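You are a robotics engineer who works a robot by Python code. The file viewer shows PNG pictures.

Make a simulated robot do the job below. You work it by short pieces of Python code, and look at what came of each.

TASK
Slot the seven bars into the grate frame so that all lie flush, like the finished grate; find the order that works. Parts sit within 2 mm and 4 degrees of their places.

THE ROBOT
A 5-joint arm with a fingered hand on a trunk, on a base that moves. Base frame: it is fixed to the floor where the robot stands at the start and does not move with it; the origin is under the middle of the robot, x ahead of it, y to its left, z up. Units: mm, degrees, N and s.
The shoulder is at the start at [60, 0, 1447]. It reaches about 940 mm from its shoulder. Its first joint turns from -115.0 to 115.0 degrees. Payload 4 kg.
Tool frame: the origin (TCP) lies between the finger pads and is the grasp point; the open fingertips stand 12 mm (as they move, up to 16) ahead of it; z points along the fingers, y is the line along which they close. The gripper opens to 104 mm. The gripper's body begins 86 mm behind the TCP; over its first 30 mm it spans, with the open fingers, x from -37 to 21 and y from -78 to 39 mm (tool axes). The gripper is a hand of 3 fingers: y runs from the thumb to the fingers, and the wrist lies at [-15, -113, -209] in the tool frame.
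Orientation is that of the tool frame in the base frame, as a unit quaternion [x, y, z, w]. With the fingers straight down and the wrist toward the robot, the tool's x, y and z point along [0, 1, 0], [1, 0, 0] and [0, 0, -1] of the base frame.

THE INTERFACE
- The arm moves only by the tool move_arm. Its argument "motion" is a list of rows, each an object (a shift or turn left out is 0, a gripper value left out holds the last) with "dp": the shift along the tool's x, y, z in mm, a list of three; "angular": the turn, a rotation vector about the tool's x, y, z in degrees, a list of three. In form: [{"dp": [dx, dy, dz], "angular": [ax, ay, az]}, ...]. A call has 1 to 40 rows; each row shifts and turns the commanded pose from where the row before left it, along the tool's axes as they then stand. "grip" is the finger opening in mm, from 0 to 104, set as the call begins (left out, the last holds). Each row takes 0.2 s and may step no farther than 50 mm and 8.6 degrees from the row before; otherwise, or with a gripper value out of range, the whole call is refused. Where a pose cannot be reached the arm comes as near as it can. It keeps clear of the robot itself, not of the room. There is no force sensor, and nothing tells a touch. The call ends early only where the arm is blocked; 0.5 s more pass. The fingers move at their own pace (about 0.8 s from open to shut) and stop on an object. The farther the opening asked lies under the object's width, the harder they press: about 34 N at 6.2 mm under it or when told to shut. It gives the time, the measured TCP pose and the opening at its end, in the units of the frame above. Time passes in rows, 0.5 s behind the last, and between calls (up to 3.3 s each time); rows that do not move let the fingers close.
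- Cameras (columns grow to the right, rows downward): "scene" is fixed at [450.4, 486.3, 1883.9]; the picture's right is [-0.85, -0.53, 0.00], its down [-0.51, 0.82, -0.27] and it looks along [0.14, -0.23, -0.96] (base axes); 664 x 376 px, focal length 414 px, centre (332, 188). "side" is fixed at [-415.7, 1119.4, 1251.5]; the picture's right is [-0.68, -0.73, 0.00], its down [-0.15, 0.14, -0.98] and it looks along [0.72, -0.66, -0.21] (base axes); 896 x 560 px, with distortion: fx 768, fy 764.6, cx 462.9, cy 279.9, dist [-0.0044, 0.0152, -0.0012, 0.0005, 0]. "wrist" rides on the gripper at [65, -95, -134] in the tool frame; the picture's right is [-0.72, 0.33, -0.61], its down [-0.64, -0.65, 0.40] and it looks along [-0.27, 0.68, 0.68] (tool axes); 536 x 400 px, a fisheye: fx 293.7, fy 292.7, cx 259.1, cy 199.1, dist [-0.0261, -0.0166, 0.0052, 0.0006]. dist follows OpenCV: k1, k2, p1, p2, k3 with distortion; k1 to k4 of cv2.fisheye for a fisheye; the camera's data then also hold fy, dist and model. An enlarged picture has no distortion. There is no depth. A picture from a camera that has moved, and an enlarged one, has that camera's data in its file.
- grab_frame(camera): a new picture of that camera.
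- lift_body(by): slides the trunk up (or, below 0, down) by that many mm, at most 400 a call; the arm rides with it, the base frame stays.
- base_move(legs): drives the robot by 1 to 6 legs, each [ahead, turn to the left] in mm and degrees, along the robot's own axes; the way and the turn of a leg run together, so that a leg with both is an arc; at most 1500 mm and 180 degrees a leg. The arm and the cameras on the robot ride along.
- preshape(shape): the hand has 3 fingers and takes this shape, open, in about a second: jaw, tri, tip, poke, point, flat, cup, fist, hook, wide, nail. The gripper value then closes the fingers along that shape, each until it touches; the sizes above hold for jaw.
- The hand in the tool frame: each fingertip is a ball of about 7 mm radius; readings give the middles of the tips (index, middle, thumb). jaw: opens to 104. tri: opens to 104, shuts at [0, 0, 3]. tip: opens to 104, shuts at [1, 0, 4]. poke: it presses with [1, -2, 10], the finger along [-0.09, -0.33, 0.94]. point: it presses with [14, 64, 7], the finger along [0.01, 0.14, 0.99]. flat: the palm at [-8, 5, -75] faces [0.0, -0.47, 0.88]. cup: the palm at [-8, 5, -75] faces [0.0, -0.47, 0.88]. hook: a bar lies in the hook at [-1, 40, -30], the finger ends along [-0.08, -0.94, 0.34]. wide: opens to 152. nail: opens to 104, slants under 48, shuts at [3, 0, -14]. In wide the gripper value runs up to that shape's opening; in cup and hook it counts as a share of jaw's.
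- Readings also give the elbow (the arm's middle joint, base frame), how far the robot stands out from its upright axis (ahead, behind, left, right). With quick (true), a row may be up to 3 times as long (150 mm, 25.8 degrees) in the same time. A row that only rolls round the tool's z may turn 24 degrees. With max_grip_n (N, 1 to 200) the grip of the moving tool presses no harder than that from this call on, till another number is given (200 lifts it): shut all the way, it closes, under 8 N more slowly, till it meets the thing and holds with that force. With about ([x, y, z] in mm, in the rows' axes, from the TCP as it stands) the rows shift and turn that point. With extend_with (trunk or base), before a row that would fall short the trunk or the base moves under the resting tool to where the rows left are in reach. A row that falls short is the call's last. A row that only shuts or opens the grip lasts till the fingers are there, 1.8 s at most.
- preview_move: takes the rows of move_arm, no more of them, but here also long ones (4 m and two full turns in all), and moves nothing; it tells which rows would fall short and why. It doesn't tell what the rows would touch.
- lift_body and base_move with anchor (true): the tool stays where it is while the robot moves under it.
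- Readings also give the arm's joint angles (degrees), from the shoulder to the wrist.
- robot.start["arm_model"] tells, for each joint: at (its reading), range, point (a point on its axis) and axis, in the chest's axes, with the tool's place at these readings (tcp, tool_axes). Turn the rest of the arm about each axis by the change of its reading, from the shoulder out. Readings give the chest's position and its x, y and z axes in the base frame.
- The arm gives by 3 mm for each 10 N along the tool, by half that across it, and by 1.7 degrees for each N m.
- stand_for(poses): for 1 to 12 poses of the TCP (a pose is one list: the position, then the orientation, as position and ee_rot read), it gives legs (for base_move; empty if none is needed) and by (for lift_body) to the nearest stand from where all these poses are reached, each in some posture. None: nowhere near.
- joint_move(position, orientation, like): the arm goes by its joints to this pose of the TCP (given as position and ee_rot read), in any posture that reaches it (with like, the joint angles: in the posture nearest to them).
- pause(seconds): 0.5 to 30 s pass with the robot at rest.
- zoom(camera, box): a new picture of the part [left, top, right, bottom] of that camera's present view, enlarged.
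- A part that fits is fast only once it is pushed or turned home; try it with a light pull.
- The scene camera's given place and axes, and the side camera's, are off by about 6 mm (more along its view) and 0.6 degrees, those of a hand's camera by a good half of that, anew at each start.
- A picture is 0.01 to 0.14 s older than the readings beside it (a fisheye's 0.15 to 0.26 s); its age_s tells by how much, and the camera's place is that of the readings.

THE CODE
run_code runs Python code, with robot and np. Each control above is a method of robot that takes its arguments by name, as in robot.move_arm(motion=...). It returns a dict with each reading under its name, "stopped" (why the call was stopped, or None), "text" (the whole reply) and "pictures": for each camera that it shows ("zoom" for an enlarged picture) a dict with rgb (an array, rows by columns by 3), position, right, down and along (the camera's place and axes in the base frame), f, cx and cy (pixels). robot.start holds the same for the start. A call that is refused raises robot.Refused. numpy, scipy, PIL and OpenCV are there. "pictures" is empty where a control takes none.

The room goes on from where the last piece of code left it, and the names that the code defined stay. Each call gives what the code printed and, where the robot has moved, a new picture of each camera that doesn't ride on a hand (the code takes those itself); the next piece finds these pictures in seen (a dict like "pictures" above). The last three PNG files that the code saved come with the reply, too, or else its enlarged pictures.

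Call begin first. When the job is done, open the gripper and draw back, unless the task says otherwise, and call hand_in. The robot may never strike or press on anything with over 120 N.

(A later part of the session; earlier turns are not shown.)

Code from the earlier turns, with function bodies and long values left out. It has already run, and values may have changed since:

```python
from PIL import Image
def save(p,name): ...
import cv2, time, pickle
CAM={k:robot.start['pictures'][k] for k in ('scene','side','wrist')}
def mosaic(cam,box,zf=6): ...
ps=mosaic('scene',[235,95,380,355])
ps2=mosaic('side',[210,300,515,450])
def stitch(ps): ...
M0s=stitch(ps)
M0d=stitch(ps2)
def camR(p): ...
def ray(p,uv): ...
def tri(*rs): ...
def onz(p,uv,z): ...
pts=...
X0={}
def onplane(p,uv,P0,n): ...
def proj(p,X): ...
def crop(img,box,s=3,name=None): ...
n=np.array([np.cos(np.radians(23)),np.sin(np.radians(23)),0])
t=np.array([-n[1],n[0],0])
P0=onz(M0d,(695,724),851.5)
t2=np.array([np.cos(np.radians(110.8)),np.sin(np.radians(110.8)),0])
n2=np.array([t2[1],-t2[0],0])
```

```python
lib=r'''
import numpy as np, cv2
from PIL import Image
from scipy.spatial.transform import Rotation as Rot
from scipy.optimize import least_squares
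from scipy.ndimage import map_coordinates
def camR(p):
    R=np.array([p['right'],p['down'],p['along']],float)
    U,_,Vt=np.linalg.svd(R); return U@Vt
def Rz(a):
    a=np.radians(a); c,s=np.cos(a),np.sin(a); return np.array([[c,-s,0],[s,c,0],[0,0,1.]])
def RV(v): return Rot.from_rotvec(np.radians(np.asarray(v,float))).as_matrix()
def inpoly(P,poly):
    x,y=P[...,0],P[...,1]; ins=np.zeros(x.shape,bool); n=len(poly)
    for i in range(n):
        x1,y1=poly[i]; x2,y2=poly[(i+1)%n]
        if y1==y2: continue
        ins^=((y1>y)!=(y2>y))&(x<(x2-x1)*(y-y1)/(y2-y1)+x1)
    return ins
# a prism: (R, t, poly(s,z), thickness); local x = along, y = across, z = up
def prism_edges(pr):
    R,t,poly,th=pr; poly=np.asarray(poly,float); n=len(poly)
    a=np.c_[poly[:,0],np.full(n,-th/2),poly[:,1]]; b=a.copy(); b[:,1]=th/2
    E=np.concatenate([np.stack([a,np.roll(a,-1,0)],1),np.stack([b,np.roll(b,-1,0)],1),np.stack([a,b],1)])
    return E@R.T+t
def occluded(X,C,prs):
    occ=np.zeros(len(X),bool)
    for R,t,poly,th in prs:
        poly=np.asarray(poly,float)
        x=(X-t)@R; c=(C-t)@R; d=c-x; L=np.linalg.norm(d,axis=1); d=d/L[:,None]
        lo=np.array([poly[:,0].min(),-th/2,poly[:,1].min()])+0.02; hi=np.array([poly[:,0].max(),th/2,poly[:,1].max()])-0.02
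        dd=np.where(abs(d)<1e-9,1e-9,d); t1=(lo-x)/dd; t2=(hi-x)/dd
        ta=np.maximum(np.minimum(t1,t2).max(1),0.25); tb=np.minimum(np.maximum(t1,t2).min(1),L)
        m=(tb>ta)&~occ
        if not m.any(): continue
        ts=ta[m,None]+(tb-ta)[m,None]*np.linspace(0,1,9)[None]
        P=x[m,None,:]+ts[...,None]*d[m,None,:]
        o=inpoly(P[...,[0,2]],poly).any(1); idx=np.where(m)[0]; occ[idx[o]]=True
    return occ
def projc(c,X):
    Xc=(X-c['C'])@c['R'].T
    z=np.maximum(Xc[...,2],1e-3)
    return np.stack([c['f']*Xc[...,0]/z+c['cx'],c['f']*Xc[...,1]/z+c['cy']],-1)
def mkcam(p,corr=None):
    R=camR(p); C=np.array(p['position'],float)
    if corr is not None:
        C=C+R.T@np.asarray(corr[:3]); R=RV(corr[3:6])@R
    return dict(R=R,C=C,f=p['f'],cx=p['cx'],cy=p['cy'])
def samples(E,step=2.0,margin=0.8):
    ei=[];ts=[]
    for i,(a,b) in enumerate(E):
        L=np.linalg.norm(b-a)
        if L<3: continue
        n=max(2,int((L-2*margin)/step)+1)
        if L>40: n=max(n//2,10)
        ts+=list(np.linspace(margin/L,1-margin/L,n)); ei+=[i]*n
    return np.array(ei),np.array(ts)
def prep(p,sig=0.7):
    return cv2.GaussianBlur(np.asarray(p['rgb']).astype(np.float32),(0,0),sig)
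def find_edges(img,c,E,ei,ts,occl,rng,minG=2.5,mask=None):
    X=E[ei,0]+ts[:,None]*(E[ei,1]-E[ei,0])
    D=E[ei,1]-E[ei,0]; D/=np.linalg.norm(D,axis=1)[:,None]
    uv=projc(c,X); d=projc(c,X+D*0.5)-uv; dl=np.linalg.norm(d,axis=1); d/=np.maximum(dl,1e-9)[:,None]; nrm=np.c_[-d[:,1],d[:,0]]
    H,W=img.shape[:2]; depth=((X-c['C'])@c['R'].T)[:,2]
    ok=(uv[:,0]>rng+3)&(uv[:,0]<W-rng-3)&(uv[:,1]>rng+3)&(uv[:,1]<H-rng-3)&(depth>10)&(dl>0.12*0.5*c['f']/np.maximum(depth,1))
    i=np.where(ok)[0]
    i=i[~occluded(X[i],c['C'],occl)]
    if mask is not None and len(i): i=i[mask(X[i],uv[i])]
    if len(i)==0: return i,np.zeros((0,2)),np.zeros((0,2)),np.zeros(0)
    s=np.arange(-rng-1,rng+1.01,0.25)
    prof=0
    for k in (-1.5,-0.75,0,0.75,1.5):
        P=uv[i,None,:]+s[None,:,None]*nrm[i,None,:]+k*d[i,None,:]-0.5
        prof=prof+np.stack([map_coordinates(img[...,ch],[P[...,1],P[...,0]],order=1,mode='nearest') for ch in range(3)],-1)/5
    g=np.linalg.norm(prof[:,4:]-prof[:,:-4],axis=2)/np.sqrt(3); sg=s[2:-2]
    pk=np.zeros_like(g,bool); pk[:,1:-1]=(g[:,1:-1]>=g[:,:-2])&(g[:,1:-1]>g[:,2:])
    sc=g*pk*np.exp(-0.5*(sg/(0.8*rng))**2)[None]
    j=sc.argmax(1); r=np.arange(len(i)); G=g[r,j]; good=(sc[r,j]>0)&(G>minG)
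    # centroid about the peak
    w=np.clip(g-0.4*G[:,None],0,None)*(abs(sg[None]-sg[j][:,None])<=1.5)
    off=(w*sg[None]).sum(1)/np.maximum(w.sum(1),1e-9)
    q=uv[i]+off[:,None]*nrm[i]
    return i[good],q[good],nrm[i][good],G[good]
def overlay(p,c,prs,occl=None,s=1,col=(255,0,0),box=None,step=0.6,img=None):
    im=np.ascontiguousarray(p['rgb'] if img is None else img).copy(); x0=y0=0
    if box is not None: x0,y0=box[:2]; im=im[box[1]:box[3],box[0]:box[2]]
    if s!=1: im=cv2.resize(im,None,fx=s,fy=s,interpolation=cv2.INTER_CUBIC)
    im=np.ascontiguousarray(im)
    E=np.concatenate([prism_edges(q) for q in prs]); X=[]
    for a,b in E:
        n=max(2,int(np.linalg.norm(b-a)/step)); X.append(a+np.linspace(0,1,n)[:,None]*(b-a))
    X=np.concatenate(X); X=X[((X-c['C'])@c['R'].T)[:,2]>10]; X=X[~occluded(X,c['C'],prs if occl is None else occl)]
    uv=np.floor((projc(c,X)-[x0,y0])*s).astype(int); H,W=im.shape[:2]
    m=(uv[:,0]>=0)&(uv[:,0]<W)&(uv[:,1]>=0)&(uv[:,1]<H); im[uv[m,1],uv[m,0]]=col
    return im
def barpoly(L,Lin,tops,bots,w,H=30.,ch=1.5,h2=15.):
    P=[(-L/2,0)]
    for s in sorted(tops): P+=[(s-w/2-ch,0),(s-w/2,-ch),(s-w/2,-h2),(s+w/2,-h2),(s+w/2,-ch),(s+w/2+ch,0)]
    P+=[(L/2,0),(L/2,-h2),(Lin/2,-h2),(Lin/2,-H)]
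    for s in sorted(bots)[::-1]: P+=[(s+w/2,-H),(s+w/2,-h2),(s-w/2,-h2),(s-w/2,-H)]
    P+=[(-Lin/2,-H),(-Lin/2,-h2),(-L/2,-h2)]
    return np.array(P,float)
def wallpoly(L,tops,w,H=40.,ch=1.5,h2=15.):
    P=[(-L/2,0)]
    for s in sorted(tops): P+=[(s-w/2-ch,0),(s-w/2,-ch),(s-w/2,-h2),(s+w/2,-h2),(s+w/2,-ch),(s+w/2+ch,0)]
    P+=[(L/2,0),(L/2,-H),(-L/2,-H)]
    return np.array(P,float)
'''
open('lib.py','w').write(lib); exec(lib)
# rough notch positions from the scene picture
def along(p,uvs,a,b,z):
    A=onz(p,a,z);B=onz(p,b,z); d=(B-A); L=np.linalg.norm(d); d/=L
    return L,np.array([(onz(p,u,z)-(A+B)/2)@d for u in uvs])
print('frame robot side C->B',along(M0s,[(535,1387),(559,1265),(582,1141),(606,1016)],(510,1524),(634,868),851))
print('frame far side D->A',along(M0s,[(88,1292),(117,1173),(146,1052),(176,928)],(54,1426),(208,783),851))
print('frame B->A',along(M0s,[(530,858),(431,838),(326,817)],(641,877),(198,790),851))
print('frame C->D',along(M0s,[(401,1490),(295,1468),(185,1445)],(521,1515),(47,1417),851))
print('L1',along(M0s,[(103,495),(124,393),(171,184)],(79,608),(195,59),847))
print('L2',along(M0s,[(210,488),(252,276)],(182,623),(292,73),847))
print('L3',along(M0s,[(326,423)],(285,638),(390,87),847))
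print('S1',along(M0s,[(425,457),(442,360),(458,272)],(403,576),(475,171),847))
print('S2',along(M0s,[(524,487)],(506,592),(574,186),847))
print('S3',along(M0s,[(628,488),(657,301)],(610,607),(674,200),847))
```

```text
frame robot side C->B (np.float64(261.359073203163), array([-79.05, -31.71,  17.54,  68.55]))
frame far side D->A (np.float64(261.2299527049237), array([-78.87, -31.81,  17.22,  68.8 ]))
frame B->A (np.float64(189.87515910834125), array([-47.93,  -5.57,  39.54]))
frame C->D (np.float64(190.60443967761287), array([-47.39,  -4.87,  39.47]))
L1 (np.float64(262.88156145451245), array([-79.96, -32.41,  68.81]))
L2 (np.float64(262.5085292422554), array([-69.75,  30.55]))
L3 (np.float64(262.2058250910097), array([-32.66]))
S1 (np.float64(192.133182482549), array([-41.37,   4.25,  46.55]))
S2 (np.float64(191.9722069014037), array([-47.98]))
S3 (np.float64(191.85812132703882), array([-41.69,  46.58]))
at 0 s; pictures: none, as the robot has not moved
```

```python
TOPS={'L1':[0,1,3],'L2':[1,3],'L3':[1],'S1':[0,1,2],'S2':[0],'S3':[0,2],'S4':[]}
# local x of each bar = direction it takes in the frame: long: a->d ; short: r1->r3
HEAD={'L1':-67,'L2':113,'L3':-67,'S1':113,'S2':-67,'S3':113,'S4':-67}
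NAMES=['L1','L2','L3','S1','S2','S3','S4']
P=dict(fx=553.,fy=505.3,fz=851.2,fyaw=-69.2,FL=262.,FW=190.7,wt=8.,FH=40.,w=6.6,ch=1.5,h2=15.,H=30.,th=6.,gap=0.6,dL=0.,
       c0=-79.2,c1=-31.8,c2=17.4,c3=68.8,r0=-47.7,r1=-5.2,r2=39.7,bz=846.8)
for k in NAMES:
    m=(X0[k+'n']+X0[k+'f'])/2+3*n; P[k+'x']=m[0];P[k+'y']=m[1];P[k+'a']=HEAD[k]
for c in ('scene','side'):
    for i in range(6): P[c+str(i)]=0.
def cols(P): return [P['c%d'%i] for i in range(4)]
def rows(P): return [P['r%d'%i] for i in range(3)]
def bpoly(P,k):
    S=cols(P) if k[0]=='L' else rows(P); L=P['FL'] if k[0]=='L' else P['FW']
    return barpoly(L+P['dL'],L-2*P['wt']-2*P['gap'],[s for i,s in enumerate(S) if i in TOPS[k]],[s for i,s in enumerate(S) if i not in TOPS[k]],P['w'],P['H'],P['ch'],P['h2'])
def frame_prs(P):
    R=Rz(P['fyaw']); t=np.array([P['fx'],P['fy'],P['fz']]); out=[]
    for sg in (-1,1):
        out.append((R,t+R@[0,sg*(P['FW']-P['wt'])/2,0],wallpoly(P['FL'],cols(P),P['w'],P['FH'],P['ch'],P['h2']),P['wt']))
    for sg in (-1,1):
        out.append((R@Rz(90),t+R@[sg*(P['FL']-P['wt'])/2,0,0],wallpoly(P['FW']-2*P['wt'],rows(P),P['w'],P['FH'],P['ch'],P['h2']),P['wt']))
    return out
def rack_pr(P,k): return (Rz(P[k+'a']),np.array([P[k+'x'],P[k+'y'],P['bz']]),bpoly(P,k),P['th'])
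def rails(P):
    out=[]
    for k in NAMES:
        R,t,_,_=rack_pr(P,k)
        for sg in (-1,1): out.append((R,t+R@[0,sg*6.8,0],np.array([(-60,-20.5),(60,-20.5),(60,-30),(-60,-30)],float),6.5))
    return out
def corr(P,c): return [P[c+str(i)] for i in range(6)]
# first, the corner points
def fcorn(P):
    R=Rz(P['fyaw']); t=np.array([P['fx'],P['fy'],P['fz']]); a,b=P['FL']/2,P['FW']/2
    D={'A':t+R@[a,b,0],'B':t+R@[a,-b,0],'C':t+R@[-a,-b,0],'D':t+R@[-a,b,0]}
    for k in NAMES:
        L=P['FL'] if k[0]=='L' else P['FW']; R=Rz(P[k+'a']+(180 if HEAD[k]>0 else 0)); t=np.array([P[k+'x'],P[k+'y'],P['bz']])
        D[k+'f']=t+R@[L/2,-3,0]; D[k+'n']=t+R@[-L/2,-3,0]
    return D
def solve(P,free,fun,**kw):
    def f(x):
        Q=dict(P); Q.update(zip(free,x)); return fun(Q)
    r=least_squares(f,[P[k] for k in free],**kw); Q=dict(P); Q.update(zip(free,map(float,r.x))); return Q,r
def camprior(Q,c,sp=(4,4,6),sr=0.4): return np.array(corr(Q,c))/np.array(list(sp)+[sr]*3)
def fun(Q):
    D=fcorn(Q); cs=mkcam(M0s,corr(Q,'scene')); cd=mkcam(M0d,corr(Q,'side')); r=[]
    for k,(a,b) in pts.items(): r+=list(projc(cs,D[k])-a)+list(projc(cd,D[k])-b)
    return np.r_[r,camprior(Q,'scene'),camprior(Q,'side')]
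camk=[c+str(i) for c in ('scene','side') for i in range(6)]
bark=[k+s for k in NAMES for s in 'xya']
P,r=solve(P,['fx','fy','fz','fyaw','FL','FW','bz']+camk+bark,fun)
print(np.std(r.fun),{k:round(v,2) for k,v in P.items()})
def model0(P): return frame_prs(P)+[rack_pr(P,k) for k in NAMES]
def alledges(prs): return np.concatenate([prism_edges(q) for q in prs])
im_s,im_d=prep(M0s),prep(M0d)
dims=['FL','FW','wt','FH','w','ch','h2','H','th','gap','dL','c0','c1','c2','c3','r0','r1','r2']
for rng in (3,2.5,2,1.5):
    prs=model0(P); E=alledges(prs); ei,ts=samples(E); obs=[]
    for p,im,c in ((M0s,im_s,'scene'),(M0d,im_d,'side')):
        i,q,nr,G=find_edges(im,mkcam(p,corr(P,c)),E,ei,ts,prs+rails(P),rng); obs.append((p,c,ei[i],ts[i],q,nr,G))
    def fun(Q):
        E=alledges(model0(Q)); r=[]
        for p,c,e,t_,q,nr,G in obs:
            X=E[e,0]+t_[:,None]*(E[e,1]-E[e,0]); d=((projc(mkcam(p,corr(Q,c)),X)-q)*nr).sum(1)
            r.append(np.sign(d)*np.sqrt(np.log1p((d/0.6)**2))*np.clip(G/10,0.3,1)*0.4)
        return np.r_[np.concatenate(r),camprior(Q,'scene'),camprior(Q,'side')]
    P,r=solve(P,['fx','fy','fz','fyaw','bz']+dims+camk+bark,fun,max_nfev=25)
    print(rng,[len(o[2]) for o in obs],np.std(r.fun))
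print({k:round(v,2) for k,v in P.items()})
prs=model0(P)
Image.fromarray(overlay(M0s,mkcam(M0s,corr(P,'scene')),prs,prs+rails(P),step=1.2)).save('a.png')
Image.fromarray(overlay(M0d,mkcam(M0d,corr(P,'side')),prs,prs+rails(P),step=1.0)).save('b.png')
```

```text
0.6447515628617844 {'fx': 549.56, 'fy': 510.21, 'fz': 857.82, 'fyaw': -69.27, 'FL': 260.82, 'FW': 190.27, 'wt': 8.0, 'FH': 40.0, 'w': 6.6, 'ch': 1.5, 'h2': 15.0, 'H': 30.0, 'th': 6.0, 'gap': 0.6, 'dL': 0.0, 'c0': -79.2, 'c1': -31.8, 'c2': 17.4, 'c3': 68.8, 'r0': -47.7, 'r1': -5.2, 'r2': 39.7, 'bz': 854.3, 'L1x': 823.92, 'L1y': 267.4, 'L1a': -66.86, 'L2x': 782.39, 'L2y': 249.65, 'L2a': 113.18, 'L3x': 740.91, 'L3y': 232.05, 'L3a': -66.94, 'S1x': 699.42, 'S1y': 214.36, 'S1a': 113.02, 'S2x': 657.89, 'S2y': 196.7, 'S2a': -67.03, 'S3x': 616.26, 'S3y': 179.04, 'S3a': 113.02, 'S4x': 574.65, 'S4y': 161.53, 'S4a': -67.0, 'scene0': 0.52, 'scene1': 0.33, 'scene2': -3.72, 'scene3': 0.35, 'scene4': 0.29, 'scene5': 0.02, 'side0': -0.3, 'side1': 1.29, 'side2': 2.62, 'side3': -0.27, 'side4': -0.08, 'side5': 0.12}
3 [3295, 2957] 0.2888052203601291
2.5 [3411, 3050] 0.2683984870962771
2 [3385, 3047] 0.2544319720062758
1.5 [3328, 3032] 0.2362217374721403
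{'fx': 544.23, 'fy': 508.78, 'fz': 858.52, 'fyaw': -69.37, 'FL': 260.35, 'FW': 190.16, 'wt': 8.02, 'FH': 39.71, 'w': 6.77, 'ch': 0.83, 'h2': 14.58, 'H': 29.44, 'th': 5.96, 'gap': 0.69, 'dL': -0.35, 'c0': -78.07, 'c1': -31.03, 'c2': 18.06, 'c3': 69.12, 'r0': -47.1, 'r1': -5.0, 'r2': 40.03, 'bz': 854.47, 'L1x': 817.24, 'L1y': 265.55, 'L1a': -66.98, 'L2x': 775.86, 'L2y': 247.87, 'L2a': 113.03, 'L3x': 734.42, 'L3y': 230.24, 'L3a': -66.98, 'S1x': 693.0, 'S1y': 212.56, 'S1a': 113.02, 'S2x': 651.61, 'S2y': 194.85, 'S2a': -66.98, 'S3x': 610.18, 'S3y': 177.22, 'S3a': 113.03, 'S4x': 568.49, 'S4y': 159.68, 'S4a': -67.0, 'scene0': -0.71, 'scene1': 0.67, 'scene2': -2.93, 'scene3': 0.41, 'scene4': -0.08, 'scene5': 0.05, 'side0': 0.83, 'side1': 0.72, 'side2': 2.17, 'side3': -0.22, 'side4': -0.24, 'side5': 0.16}
at 0 s; pictures: a.png, b.png
```

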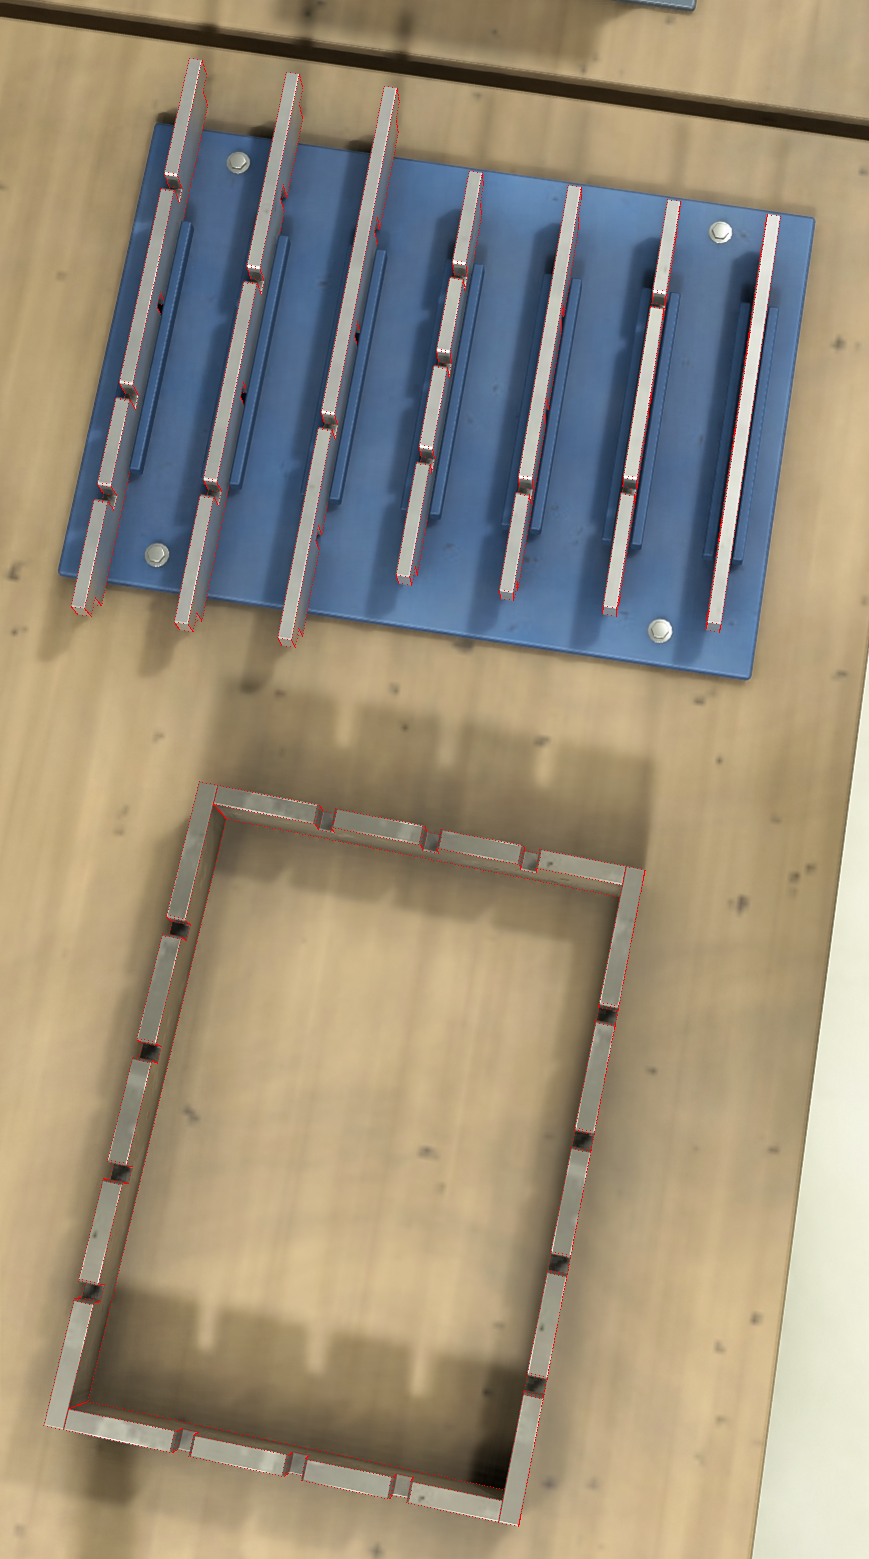

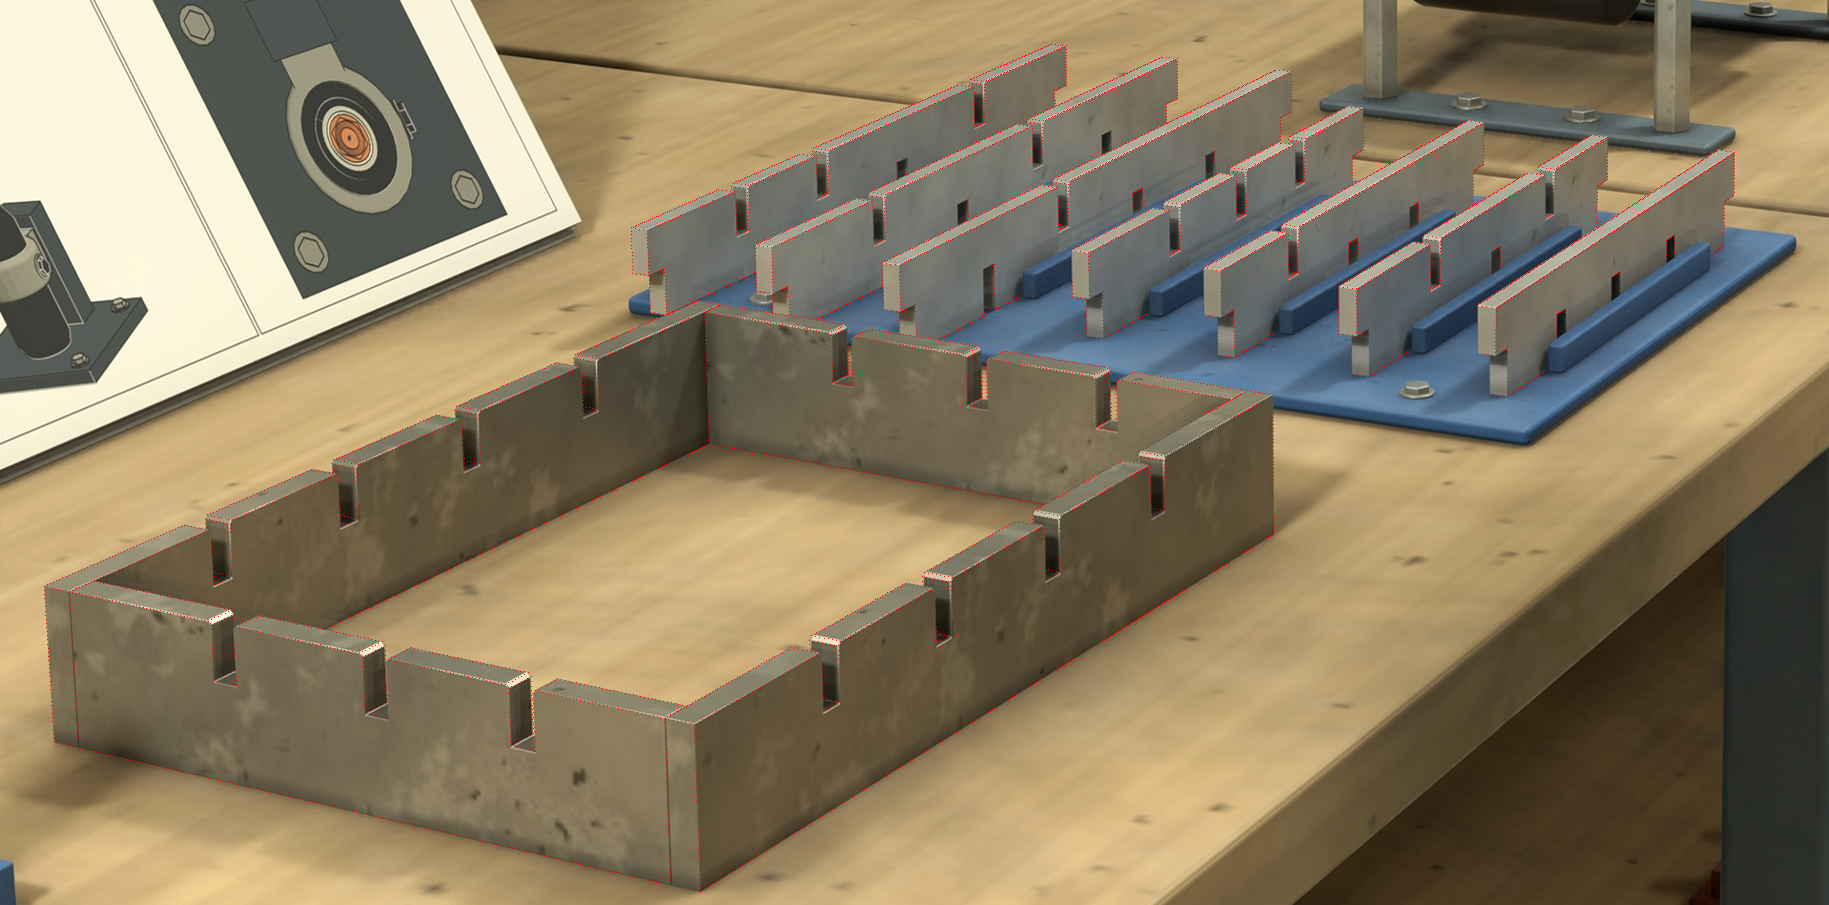

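```python
P.update(FL=260.,FW=190.,wt=8.,FH=40.,w=6.8,ch=1.2,h2=15.,H=30.,th=6.,gap=0.6,dL=0.,c0=-78.,c1=-31.,c2=18.,c3=69.,r0=-47.,r1=-5.,r2=40.)
nB=np.array([np.cos(np.radians(23)),np.sin(np.radians(23)),0]); tB=np.array([-nB[1],nB[0],0]); RB=Rz(23)
def cray(c,uv):
    d=c['R'].T@np.array([(uv[0]-c['cx'])/c['f'],(uv[1]-c['cy'])/c['f'],1.]); return c['C'],d/np.linalg.norm(d)
def conz(c,uv,z):
    o,d=cray(c,uv); return o+d*(z-o[2])/d[2]
cs=mkcam(CAM['scene'],corr(P,'scene')); cd=mkcam(CAM['side'],corr(P,'side'))
zt=P['fz']-40
for nm,uv,z in [('edge',(403,5),zt),('edge',(359,370),zt),('torch card front',(225,163),zt),('torch card front',(190,325),zt),('card top',(128,115),1100),('drive plate',(297,77),zt+80),('drive plate',(352,84),zt+80),('drive plate',(360,15),zt+80),('blue tray',(263,369),zt+10),('grate corner',(203,343),zt+40)]:
    print(nm,conz(cs,uv,z)@RB)
print('card top',tri(cray(cs,(128,115)),cray(cd,(243,204)))[0]@RB,tri(cray(cs,(62,321)),cray(cd,(53,230)))[0]@RB)
print('plate',tri(cray(cs,(352,84)),cray(cd,(490,286)))[0]@RB)
print('frame',np.array([P['fx'],P['fy'],P['fz']])@RB)
for k in NAMES: print(k,np.array([P[k+'x'],P[k+'y'],P['bz']])@RB)
print('side cam',cd['C']@RB,'scene',cs['C']@RB)
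AM=robot.start['arm_model']; JI=[0,1,3,5,6]
at=np.array(AM['at'])[JI]; JP=np.array(AM['point'])[JI]; JA=np.array(AM['axis'])[JI]; JA/=np.linalg.norm(JA,axis=1)[:,None]; JR=np.array(AM['range'])[JI]
U,_,Vt=np.linalg.svd(np.array(AM['tool_axes']).T); R0=U@Vt; T0=np.array(AM['tcp'])
def fk(q,all=False):
    R=np.eye(3); t=np.zeros(3); js=[]
    for i in range(5):
        js.append(R@JP[i]+t)
        Ri=RV(JA[i]*(q[i]-at[i])); t=R@(JP[i]-Ri@JP[i])+t; R=R@Ri
    return (R@R0,R@T0+t,np.array(js)) if all else (R@R0,R@T0+t)
aT=R0.T@JA[4]; wT=R0.T@(JP[3]-T0); print('roll axis in tool',aT,'wrist in tool',wT,R0.T@(JP[4]-T0))
print(fk([0,0,0,0,0],True))
z=robot.zoom(camera='scene',box=[400,150,664,340]); save(z['pictures']['zoom'],'a.png')
z=robot.zoom(camera='side',box=[640,100,820,270]); save(z['pictures']['zoom'],'b.png')
z=robot.zoom(camera='scene',box=[500,40,664,135]); save(z['pictures']['zoom'],'c.png')
```

```text
edge [ 523.55 -610.7   818.52]
edge [514.26 425.63 818.52]
torch card front [945.58 -34.07 818.52]
torch card front [938.19 388.24 818.52]
card top [1076.6   -24.04 1100.  ]
drive plate [ 783.8  -276.44  898.52]
drive plate [ 636.11 -278.69  898.52]
drive plate [ 644.38 -493.32  898.52]
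blue tray [740.22 457.09 828.52]
grate corner [886.02 418.23 858.52]
card top [1084.44  -31.53 1083.43] [1091.1   389.62 1083.94]
plate [ 639.3  -270.43  909.6 ]
frame [699.76 255.69 858.52]
L1 [856.03 -74.88 854.47]
L2 [811.03 -74.99 854.47]
L3 [766.   -75.02 854.47]
S1 [720.96 -75.12 854.47]
S2 [675.94 -75.25 854.47]
S3 [630.92 -75.29 854.47]
S4 [585.69 -75.14 854.47]
side cam [  54.78 1190.7  1250.35] scene [ 605.09  273.17 1886.54]
roll axis in tool [0.  0.6 0.8] wrist in tool [ -15.1  -113.46 -209.19] [ -15.09  -71.41 -153.29]
(array([[-0. , -0.8,  0.6],
       [ 1. , -0. , -0. ],
       [ 0. ,  0.6,  0.8]]), array([ 95.19,  15.06, 929.42]), array([[ 60.  ,   0.  , -99.9 ],
       [ 60.  ,   0.  ,   0.1 ],
       [ 97.38,  -0.01, 339.46],
       [ 59.95,  -0.03, 694.07],
       [ 60.  ,  -0.02, 764.01]]))
at 0 s; pictures: a.png, b.png, c.png
```

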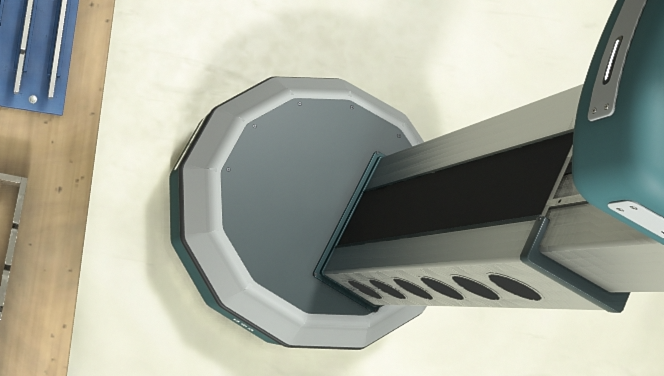

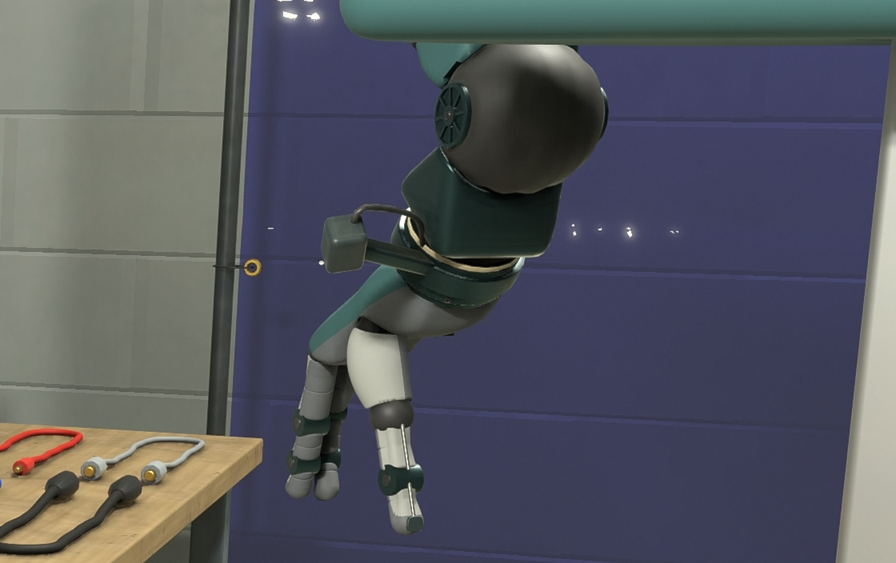

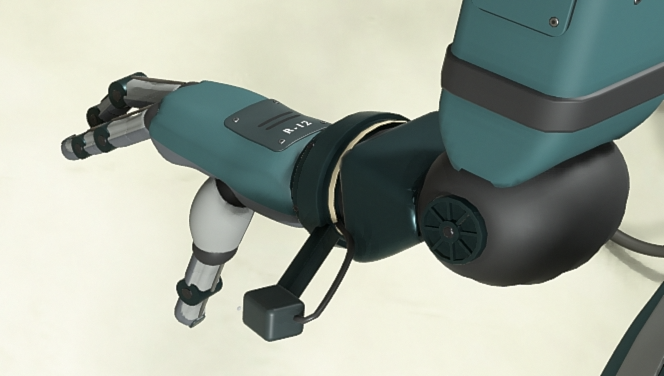

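```python
ST={}
LOG=[]
def upd(r):
    ST['r']=r; ST['p']=np.array(r['position'],float); ST['R']=Rot.from_quat(r['ee_rot']).as_matrix()
    ST['q']=np.array(r['joint angles'],float)[JI]; ST['cp']=np.array(r['chest position'],float)
    ST['base']=np.array(r['robot x, y, heading'],float); ST['cR']=np.array(r['chest axes'],float).T; ST['g']=r['grip_width']
    LOG.append({k:v for k,v in r.items() if k not in('pictures','arm_model')})
    if r.get('stopped'): print('STOPPED:',r['stopped'])
    return r
upd(robot.start)
def wrap(a): return (a+180)%360-180
r=upd(robot.base_move(legs=[[0,50.8],[214.7,0],[0,-27.8]]))
print(r['text']); print(r.keys(), r['pictures'].keys())
print(np.r_[ST['base'][:2],0]@RB, ST['cp']@RB)
```

```text
clock: 5.5
position: [464.5, 156.9, 1019.5]
ee_rot: [0.772, 0.636, 0.003, -0.002]
grip_width: 103.5
shape: jaw
fingertips: [[5.4, 58.0, 3.0], [-10.6, 59.4, 4.2], [-0.6, -58.5, 2.1]]
joint angles: [33.6, 67.1, 0.0, 146.7, 0.0, -70.8, 0.6]
elbow: [511.1, 129.8, 1545.6]
trunk travel left (down, up): [-960.0, 30.0]
robot x, y, heading: [136.3, 167.7, 22.9]
stands out: [416.0, 286.0, 326.0, 326.0]
chest position: [136.7, 169.0, 1445.6]
chest axes: [[0.92, 0.3919, 0.0001], [-0.3919, 0.92, -0.0001], [-0.0001, 0.0001, 1.0]]
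dict_keys(['stopped', 'text', 'clock', 'position', 'ee_rot', 'grip_width', 'shape', 'fingertips', 'joint angles', 'elbow', 'trunk travel left (down, up)', 'robot x, y, heading', 'stands out', 'chest position', 'chest axes', 'pictures']) dict_keys([])
[190.99 101.11   0.  ] [ 191.87  102.15 1445.6 ]
at 5 s; pictures: scene, side
```

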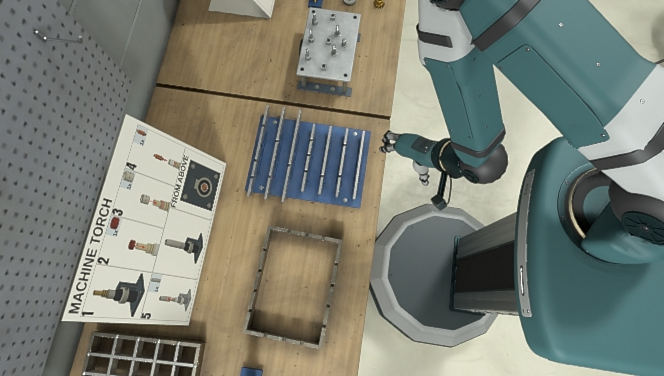

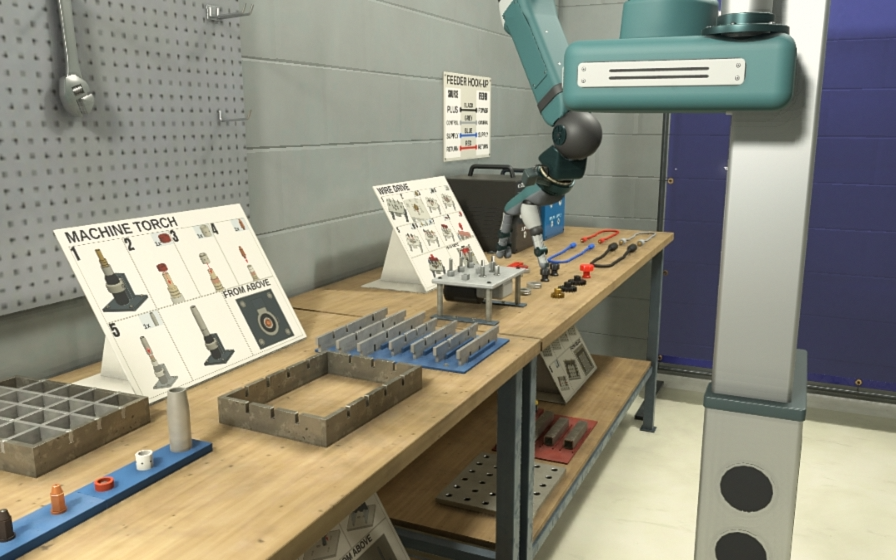

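```python
def rv(R): return np.degrees(Rot.from_matrix(R).as_rotvec())
def chest():
    h=np.degrees(np.arctan2(ST['cR'][1,0]-ST['cR'][0,1],ST['cR'][0,0]+ST['cR'][1,1])); return Rz(h),ST['cp'].copy(),h
def fkw(q,ch=None):
    Rc,pc=(ch or chest())[:2]; R,p=fk(q); return Rc@R,Rc@p+pc
def ik(R,p,q0=None,ch=None,wr=(3,3,3),Rw=np.eye(3)):
    q0=ST['q'] if q0 is None else np.array(q0,float)
    def f(q):
        R_,p_=fkw(q,ch); return np.r_[(p_-p)*10,(Rw.T@rv(R_@R.T))*np.array(wr)]
    r=least_squares(f,np.clip(q0,JR[:,0]+0.01,JR[:,1]-0.01),bounds=(JR[:,0],JR[:,1]))
    R_,p_=fkw(r.x,ch); return r.x,p_-p,rv(R_@R.T)
def toolR(head,theta=0):
    # tool y along heading 'head'; theta>0: the hand leans to the tool's +x side
    R=Rz(head)@np.array([[0,1,0],[1,0,0],[0,0,-1.]]); return R@RV([0,-theta,0])
def rows_from(poses):
    out=[]
    for (Ra,pa),(Rb,pb) in zip(poses[:-1],poses[1:]):
        out.append({'dp':[float(v) for v in Ra.T@(pb-pa)],'angular':[float(v) for v in rv(Ra.T@Rb)]})
    return out
def jpath(qa,qb,mm=30,deg=6):
    S=[fkw(qa+(qb-qa)*s) for s in np.linspace(0,1,21)]
    L=max(np.linalg.norm(b[1]-a[1]) for a,b in zip(S[:-1],S[1:]))*20; A=max(np.linalg.norm(rv(a[0].T@b[0])) for a,b in zip(S[:-1],S[1:]))*20
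    n=int(max(1,np.ceil(L/mm),np.ceil(A/deg))); return [fkw(qa+(qb-qa)*s) for s in np.linspace(0,1,n+1)]
def B2W(n_,t_,z): return RB@np.array([n_,t_,z],float)
print(fkw(ST['q'])[1],ST['p'],rv(fkw(ST['q'])[0]@ST['R'].T))
print(toolR(23,30)[:,2]@RB)
def armhead(p):
    Rc,pc,h=chest(); s=pc+Rc@[60,0,0]; return np.degrees(np.arctan2(p[1]-s[1],p[0]-s[0]))
p=B2W(660,-50,960); q,ep,er=ik(toolR(armhead(p)),p); print(q,ep,er)
path=jpath(ST['q'],q); print([np.round(x[1]@RB) for x in path])
pv=robot.preview_move(motion=rows_from(path)); print(pv)
```

```text
[ 464.71  157.52 1018.74] [ 464.5  156.9 1019.5] [-0.04  0.04  0.03]
[-0.   -0.5  -0.87]
[ 22.39  70.13 117.44 -44.54  -1.53] [-0.    0.01 -0.  ] [-0.92 -0.01 -0.63]
[array([ 489.,  -37., 1019.]), array([ 511.,  -41., 1006.]), array([534., -46., 995.]), array([558., -49., 985.]), array([583., -51., 976.]), array([608., -52., 969.]), array([634., -52., 964.]), array([660., -50., 960.])]
{'stopped': None, 'text': 'every row is in reach\nfingertips at the last pose, as now bent (base frame): [[685.0, 219.0, 958.0], [687.0, 202.0, 957.0], [568.0, 210.0, 959.0]]', 'every row is in reach': '', 'fingertips at the last pose, as now bent (base frame)': [[685.0, 219.0, 958.0], [687.0, 202.0, 957.0], [568.0, 210.0, 959.0]], 'pictures': {}}
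at 5 s; pictures: scene, side
```

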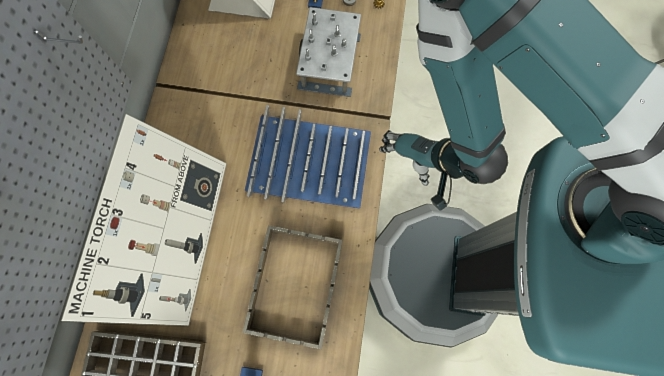

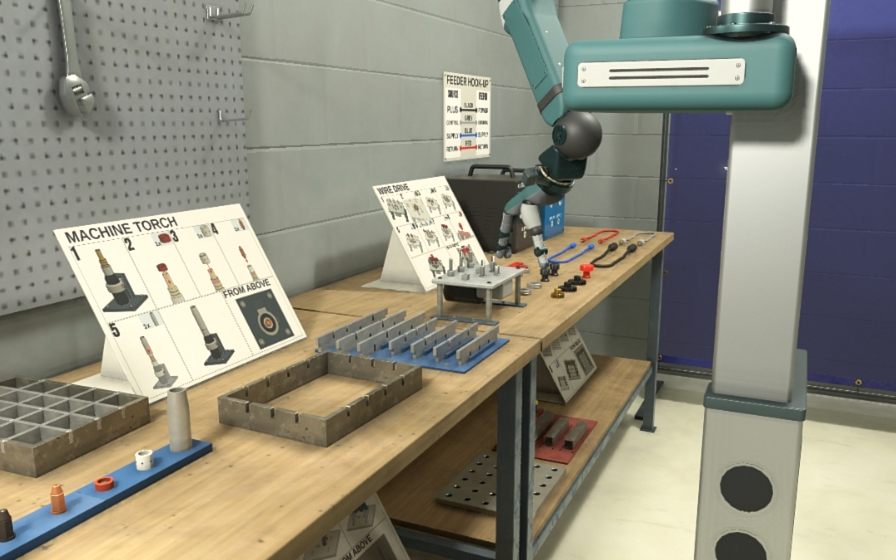

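```python
ZERO={'dp':[0,0,0],'angular':[0,0,0]}
def run_rows(rows,**kw):
    for i in range(0,len(rows),40):
        r=upd(robot.move_arm(motion=rows[i:i+40],**kw))
        if r.get('stopped'): print(r['text']); break
    return r
def goq(q,mm=25,deg=5,**kw):
    r=run_rows(rows_from(jpath(ST['q'],np.array(q,float),mm,deg))+[ZERO],**kw); return r
r=goq(q,grip=20); print(r['text'])
print(q,ST['q'],fkw(q)[1],ST['p'],r['pictures'].keys())
w=robot.grab_frame(camera='wrist')['pictures']['wrist']; save(w,'a.png')
z=robot.zoom(camera='wrist',box=[134,100,402,300])['pictures']['zoom']; save(z,'b.png'); print({a:b for a,b in z.items() if a!='rgb'},z['rgb'].shape); print({a:b for a,b in w.items() if a!='rgb'})
uv=projc(cd,ST['p']); z=robot.zoom(camera='side',box=[uv[0]-80,uv[1]-80,uv[0]+80,uv[1]+20])['pictures']['zoom']; save(z,'c.png')
```

```text
clock: 7.6
position: [626.6, 211.6, 961.2]
ee_rot: [0.696, 0.718, -0.007, 0.005]
grip_width: 19.9
shape: jaw
fingertips: [[5.4, 17.2, 4.1], [-11.2, 17.1, 4.7], [-0.4, -18.2, 2.7]]
joint angles: [22.4, 70.0, 0.0, 117.7, 0.0, -44.5, -1.4]
elbow: [525.0, 194.4, 1529.3]
joints allow a turn about the tool's z of: [0.0, 0.0]
trunk travel left (down, up): [-960.0, 30.0]
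robot x, y, heading: [136.3, 167.7, 22.9]
stands out: [518.0, 286.0, 326.0, 326.0]
chest position: [136.7, 168.6, 1445.6]
chest axes: [[0.9196, 0.3929, 0.0002], [-0.3929, 0.9196, 0.0001], [-0.0001, -0.0002, 1.0]]
[ 22.39  70.13 117.44 -44.54  -1.53] [ 22.4  70.  117.7 -44.5  -1.4] [627.02 211.99 960.  ] [626.6 211.6 961.2] dict_keys([])
{'position': array([ 528.7,  275.4, 1094.6]), 'right': array([ 0.35, -0.7 ,  0.62]), 'down': array([-0.63, -0.67, -0.39]), 'along': array([ 0.69, -0.26, -0.68]), 'f': 514.6, 'cx': 246.7, 'cy': 265.8, 'age_s': 0.188} (536, 536, 3)
{'position': array([ 528.7,  275.4, 1094.6]), 'right': array([ 0.35, -0.7 ,  0.62]), 'down': array([-0.63, -0.67, -0.39]), 'along': array([ 0.69, -0.26, -0.68]), 'f': 293.7, 'cx': 259.1, 'cy': 199.1, 'fy': 292.7, 'dist': array([-0.03, -0.02,  0.01,  0.  ]), 'model': 'fisheye', 'age_s': 0.188}
at 8 s; pictures: scene, side, a.png, b.png, c.png
```

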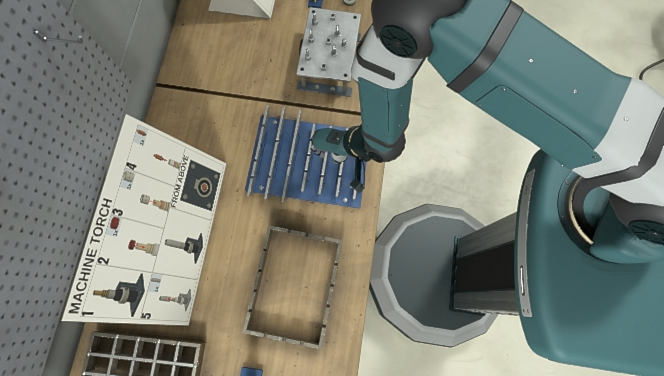

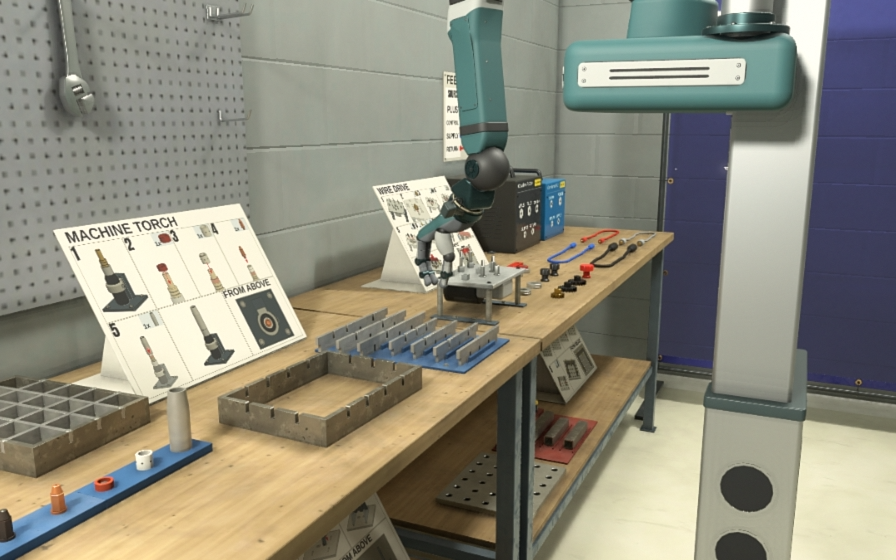

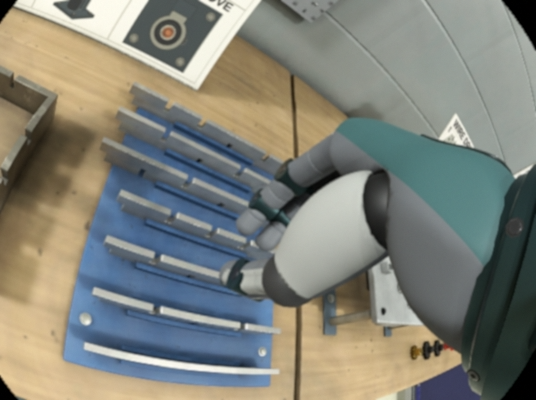

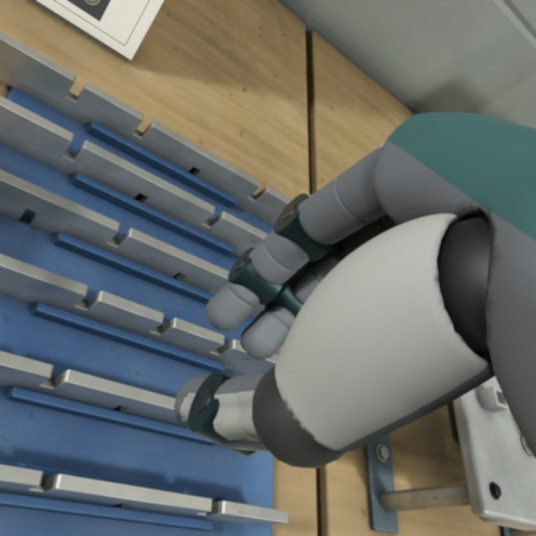

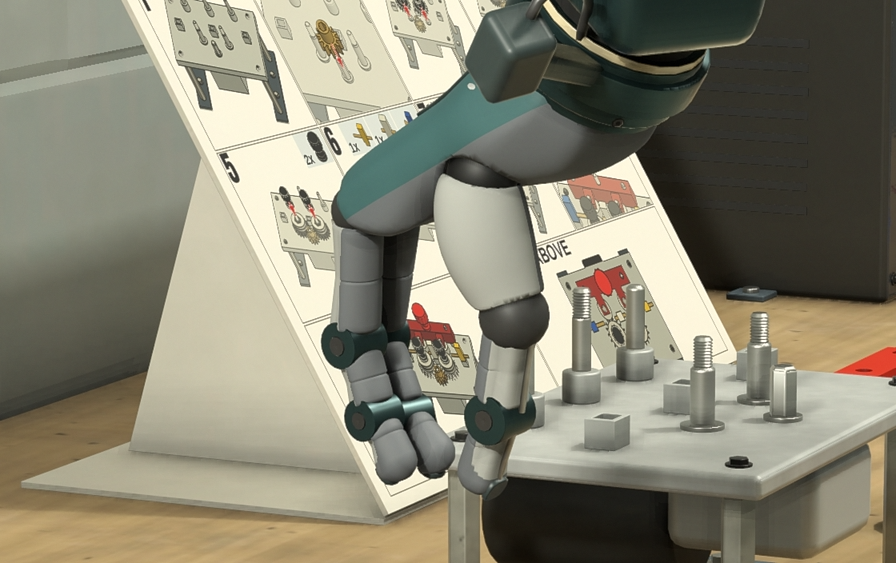

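```python
WK=CAM['wrist']
def fish(c,X):
    Xc=(np.atleast_2d(X)-c['C'])@c['R'].T; r=np.hypot(Xc[:,0],Xc[:,1]); th=np.arctan2(r,Xc[:,2]); k=WK['dist']
    d=th*(1+k[0]*th**2+k[1]*th**4+k[2]*th**6+k[3]*th**8)/np.maximum(r,1e-9)
    return np.c_[WK['f']*d*Xc[:,0]+WK['cx'],WK['fy']*d*Xc[:,1]+WK['cy']]
def wtile(u,v,half):
    u=float(np.clip(u,half,536-half)); v=float(np.clip(v,half,400-half))
    return robot.zoom(camera='wrist',box=[u-half,v-half,u+half,v+half])['pictures']['zoom']
T=[wtile(160,170,80),wtile(150,300,80),wtile(50,130,50)]
for z in T: print({a:b for a,b in z.items() if a!='rgb'},z['rgb'].shape)
prs=model0(P)
Image.fromarray(np.hstack([overlay(z,mkcam(z),prs,prs+rails(P)) for z in T])).save('a.png')
```

```text
{'position': array([ 528.7,  275.4, 1094.6]), 'right': array([ 0.35, -0.7 ,  0.62]), 'down': array([-0.63, -0.67, -0.39]), 'along': array([ 0.69, -0.26, -0.68]), 'f': 772.1, 'cx': 586.4, 'cy': 367.7, 'age_s': 0.188} (536, 536, 3)
{'position': array([ 528.7,  275.4, 1094.6]), 'right': array([ 0.35, -0.7 ,  0.62]), 'down': array([-0.63, -0.67, -0.39]), 'along': array([ 0.69, -0.26, -0.68]), 'f': 631.2, 'cx': 598.5, 'cy': -42.3, 'age_s': 0.188} (536, 536, 3)
{'position': array([ 528.7,  275.4, 1094.6]), 'right': array([ 0.35, -0.7 ,  0.62]), 'down': array([-0.63, -0.67, -0.39]), 'along': array([ 0.69, -0.26, -0.68]), 'f': 642.0, 'cx': 927.0, 'cy': 505.2, 'age_s': 0.188} (536, 536, 3)
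at 8 s; pictures: a.png
```

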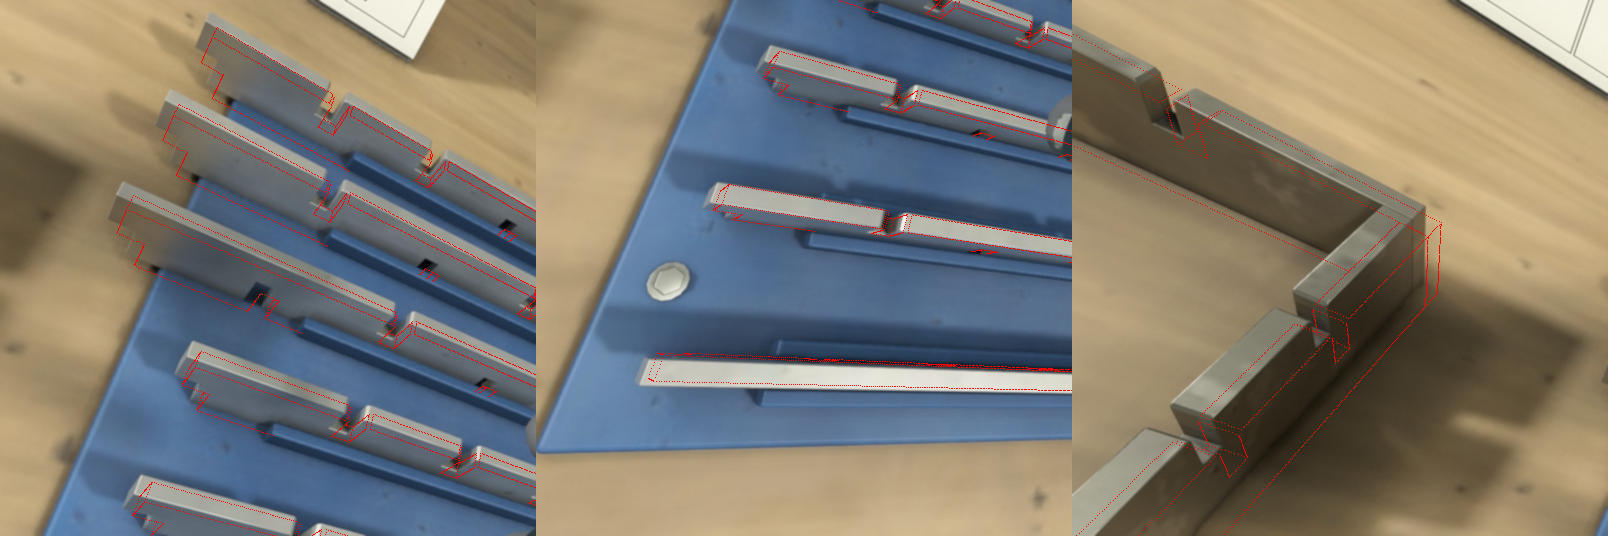

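```python
HANDPOLY=np.array([(212,285),(218,252),(230,212),(256,186),(280,156),(332,120),(348,110),(440,133),(500,155),(540,160),(540,405),(460,405),(455,354),(415,330),(386,272),(302,313),(242,305)],float)
def c2fish(c,uv):
    d=np.c_[(uv[:,0]-c['cx'])/c['f'],(uv[:,1]-c['cy'])/c['f'],np.ones(len(uv))]
    return fish(dict(R=np.eye(3),C=np.zeros(3)),d)
def handmask(c): return lambda X,uv: ~inpoly(c2fish(c,uv),HANDPOLY)
WC=np.zeros(6)
def wtiles(X,half=65,maxn=8):
    w=robot.grab_frame(camera='wrist')['pictures']['wrist']; c=mkcam(w,WC); uv=fish(c,X)
    uv=uv[(uv[:,0]>10)&(uv[:,0]<526)&(uv[:,1]>8)&(uv[:,1]<392)&(np.hypot(uv[:,0]-259,uv[:,1]-199)<255)]; uv=uv[~inpoly(uv,HANDPOLY)]
    T=[]
    G=np.array([(u,v) for u in np.arange(half,536-half+1,8) for v in np.arange(half,400-half+1,8)],float)
    while len(uv)>3 and len(T)<maxn:
        ins=(abs(uv[None]-G[:,None]).max(2)<half*0.92); j=ins.sum(1).argmax()
        if ins[j].sum()<4: break
        m=uv[ins[j]]; cen=(m.min(0)+m.max(0))/2
        T.append(wtile(cen[0],cen[1],half)); uv=uv[~ins[j]]
    return w,T
def modelpts(prs,step=6):
    E=alledges(prs); ei,ts=samples(E,step); return E[ei,0]+ts[:,None]*(E[ei,1]-E[ei,0])
VIEWS=[]
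def view():
    w,T=wtiles(modelpts(model0(P))); VIEWS.append(dict(w=w,T=T,p=ST['p'].copy(),R=ST['R'].copy(),q=ST['q'].copy(),ch=chest())); return w
def pose_free(p,theta):
    best=None
    for h in np.arange(-70,70,1.0):
        R=toolR(armhead(p)+h,theta); a=R@aT; wv=p+R@wT
        e=abs(wrap(np.degrees(np.arctan2(a[1],a[0]))-armhead(wv)))
        if best is None or e<best[0]: best=(e,R)
    return ik(best[1],p)[0]
ims=[view()['rgb']]
for (n_,t_,z_,th) in [(700,-60,930,-35),(690,60,950,35),(680,220,940,0),(700,260,930,-35),(690,280,940,35),(600,150,1000,-15)]:
    q=pose_free(B2W(n_,t_,z_),th); path=jpath(ST['q'],q); zmin=min(x[1][2] for x in path)
    assert zmin>915,zmin
    r=goq(q); robot.pause(seconds=0.5); print(q,ST['q']-q,ST['p']-fkw(ST['q'])[1],rv(ST['R']@fkw(ST['q'])[0].T))
    ims.append(view()['rgb'])
ims.append(ims[0]*0)
Image.fromarray(np.vstack([np.hstack(ims[:4]),np.hstack(ims[4:8])])).save('a.png')
```

```text
[ 24.4   83.44 108.49 -61.06  49.54] [ 0.    0.16 -0.39 -0.04 -0.24] [ 1.01 -0.37  0.09] [-0.1   0.07  0.02]
[  3.45  77.54 117.38 -64.05 -49.  ] [ 0.05 -0.04  0.12  0.05  0.3 ] [ 0.77 -0.64  1.88] [-0.15 -0.1   0.04]
[-13.31  73.59 113.37 -43.95   0.04] [ 0.01 -0.09 -0.07  0.35  0.06] [ 0.73 -0.33  0.86] [ 0.07  0.07 -0.  ]
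[-14.87  83.47 108.74 -61.34  49.53] [-0.03  0.03  0.06 -0.26 -0.23] [0.83 0.61 1.11] [-0.01 -0.05 -0.16]
[-23.97  78.64 111.11 -58.87 -49.1 ] [ 0.07  0.06 -0.11 -0.13  0.  ] [ 0.55 -0.83  1.93] [-0.09 -0.1  -0.01]
[ -3.05  68.07 135.65 -63.23  24.35] [ 0.05  0.23 -0.15 -0.27  0.05] [-0.17  0.15  0.82] [-0.09  0.05  0.15]
at 32 s; pictures: scene, side
```

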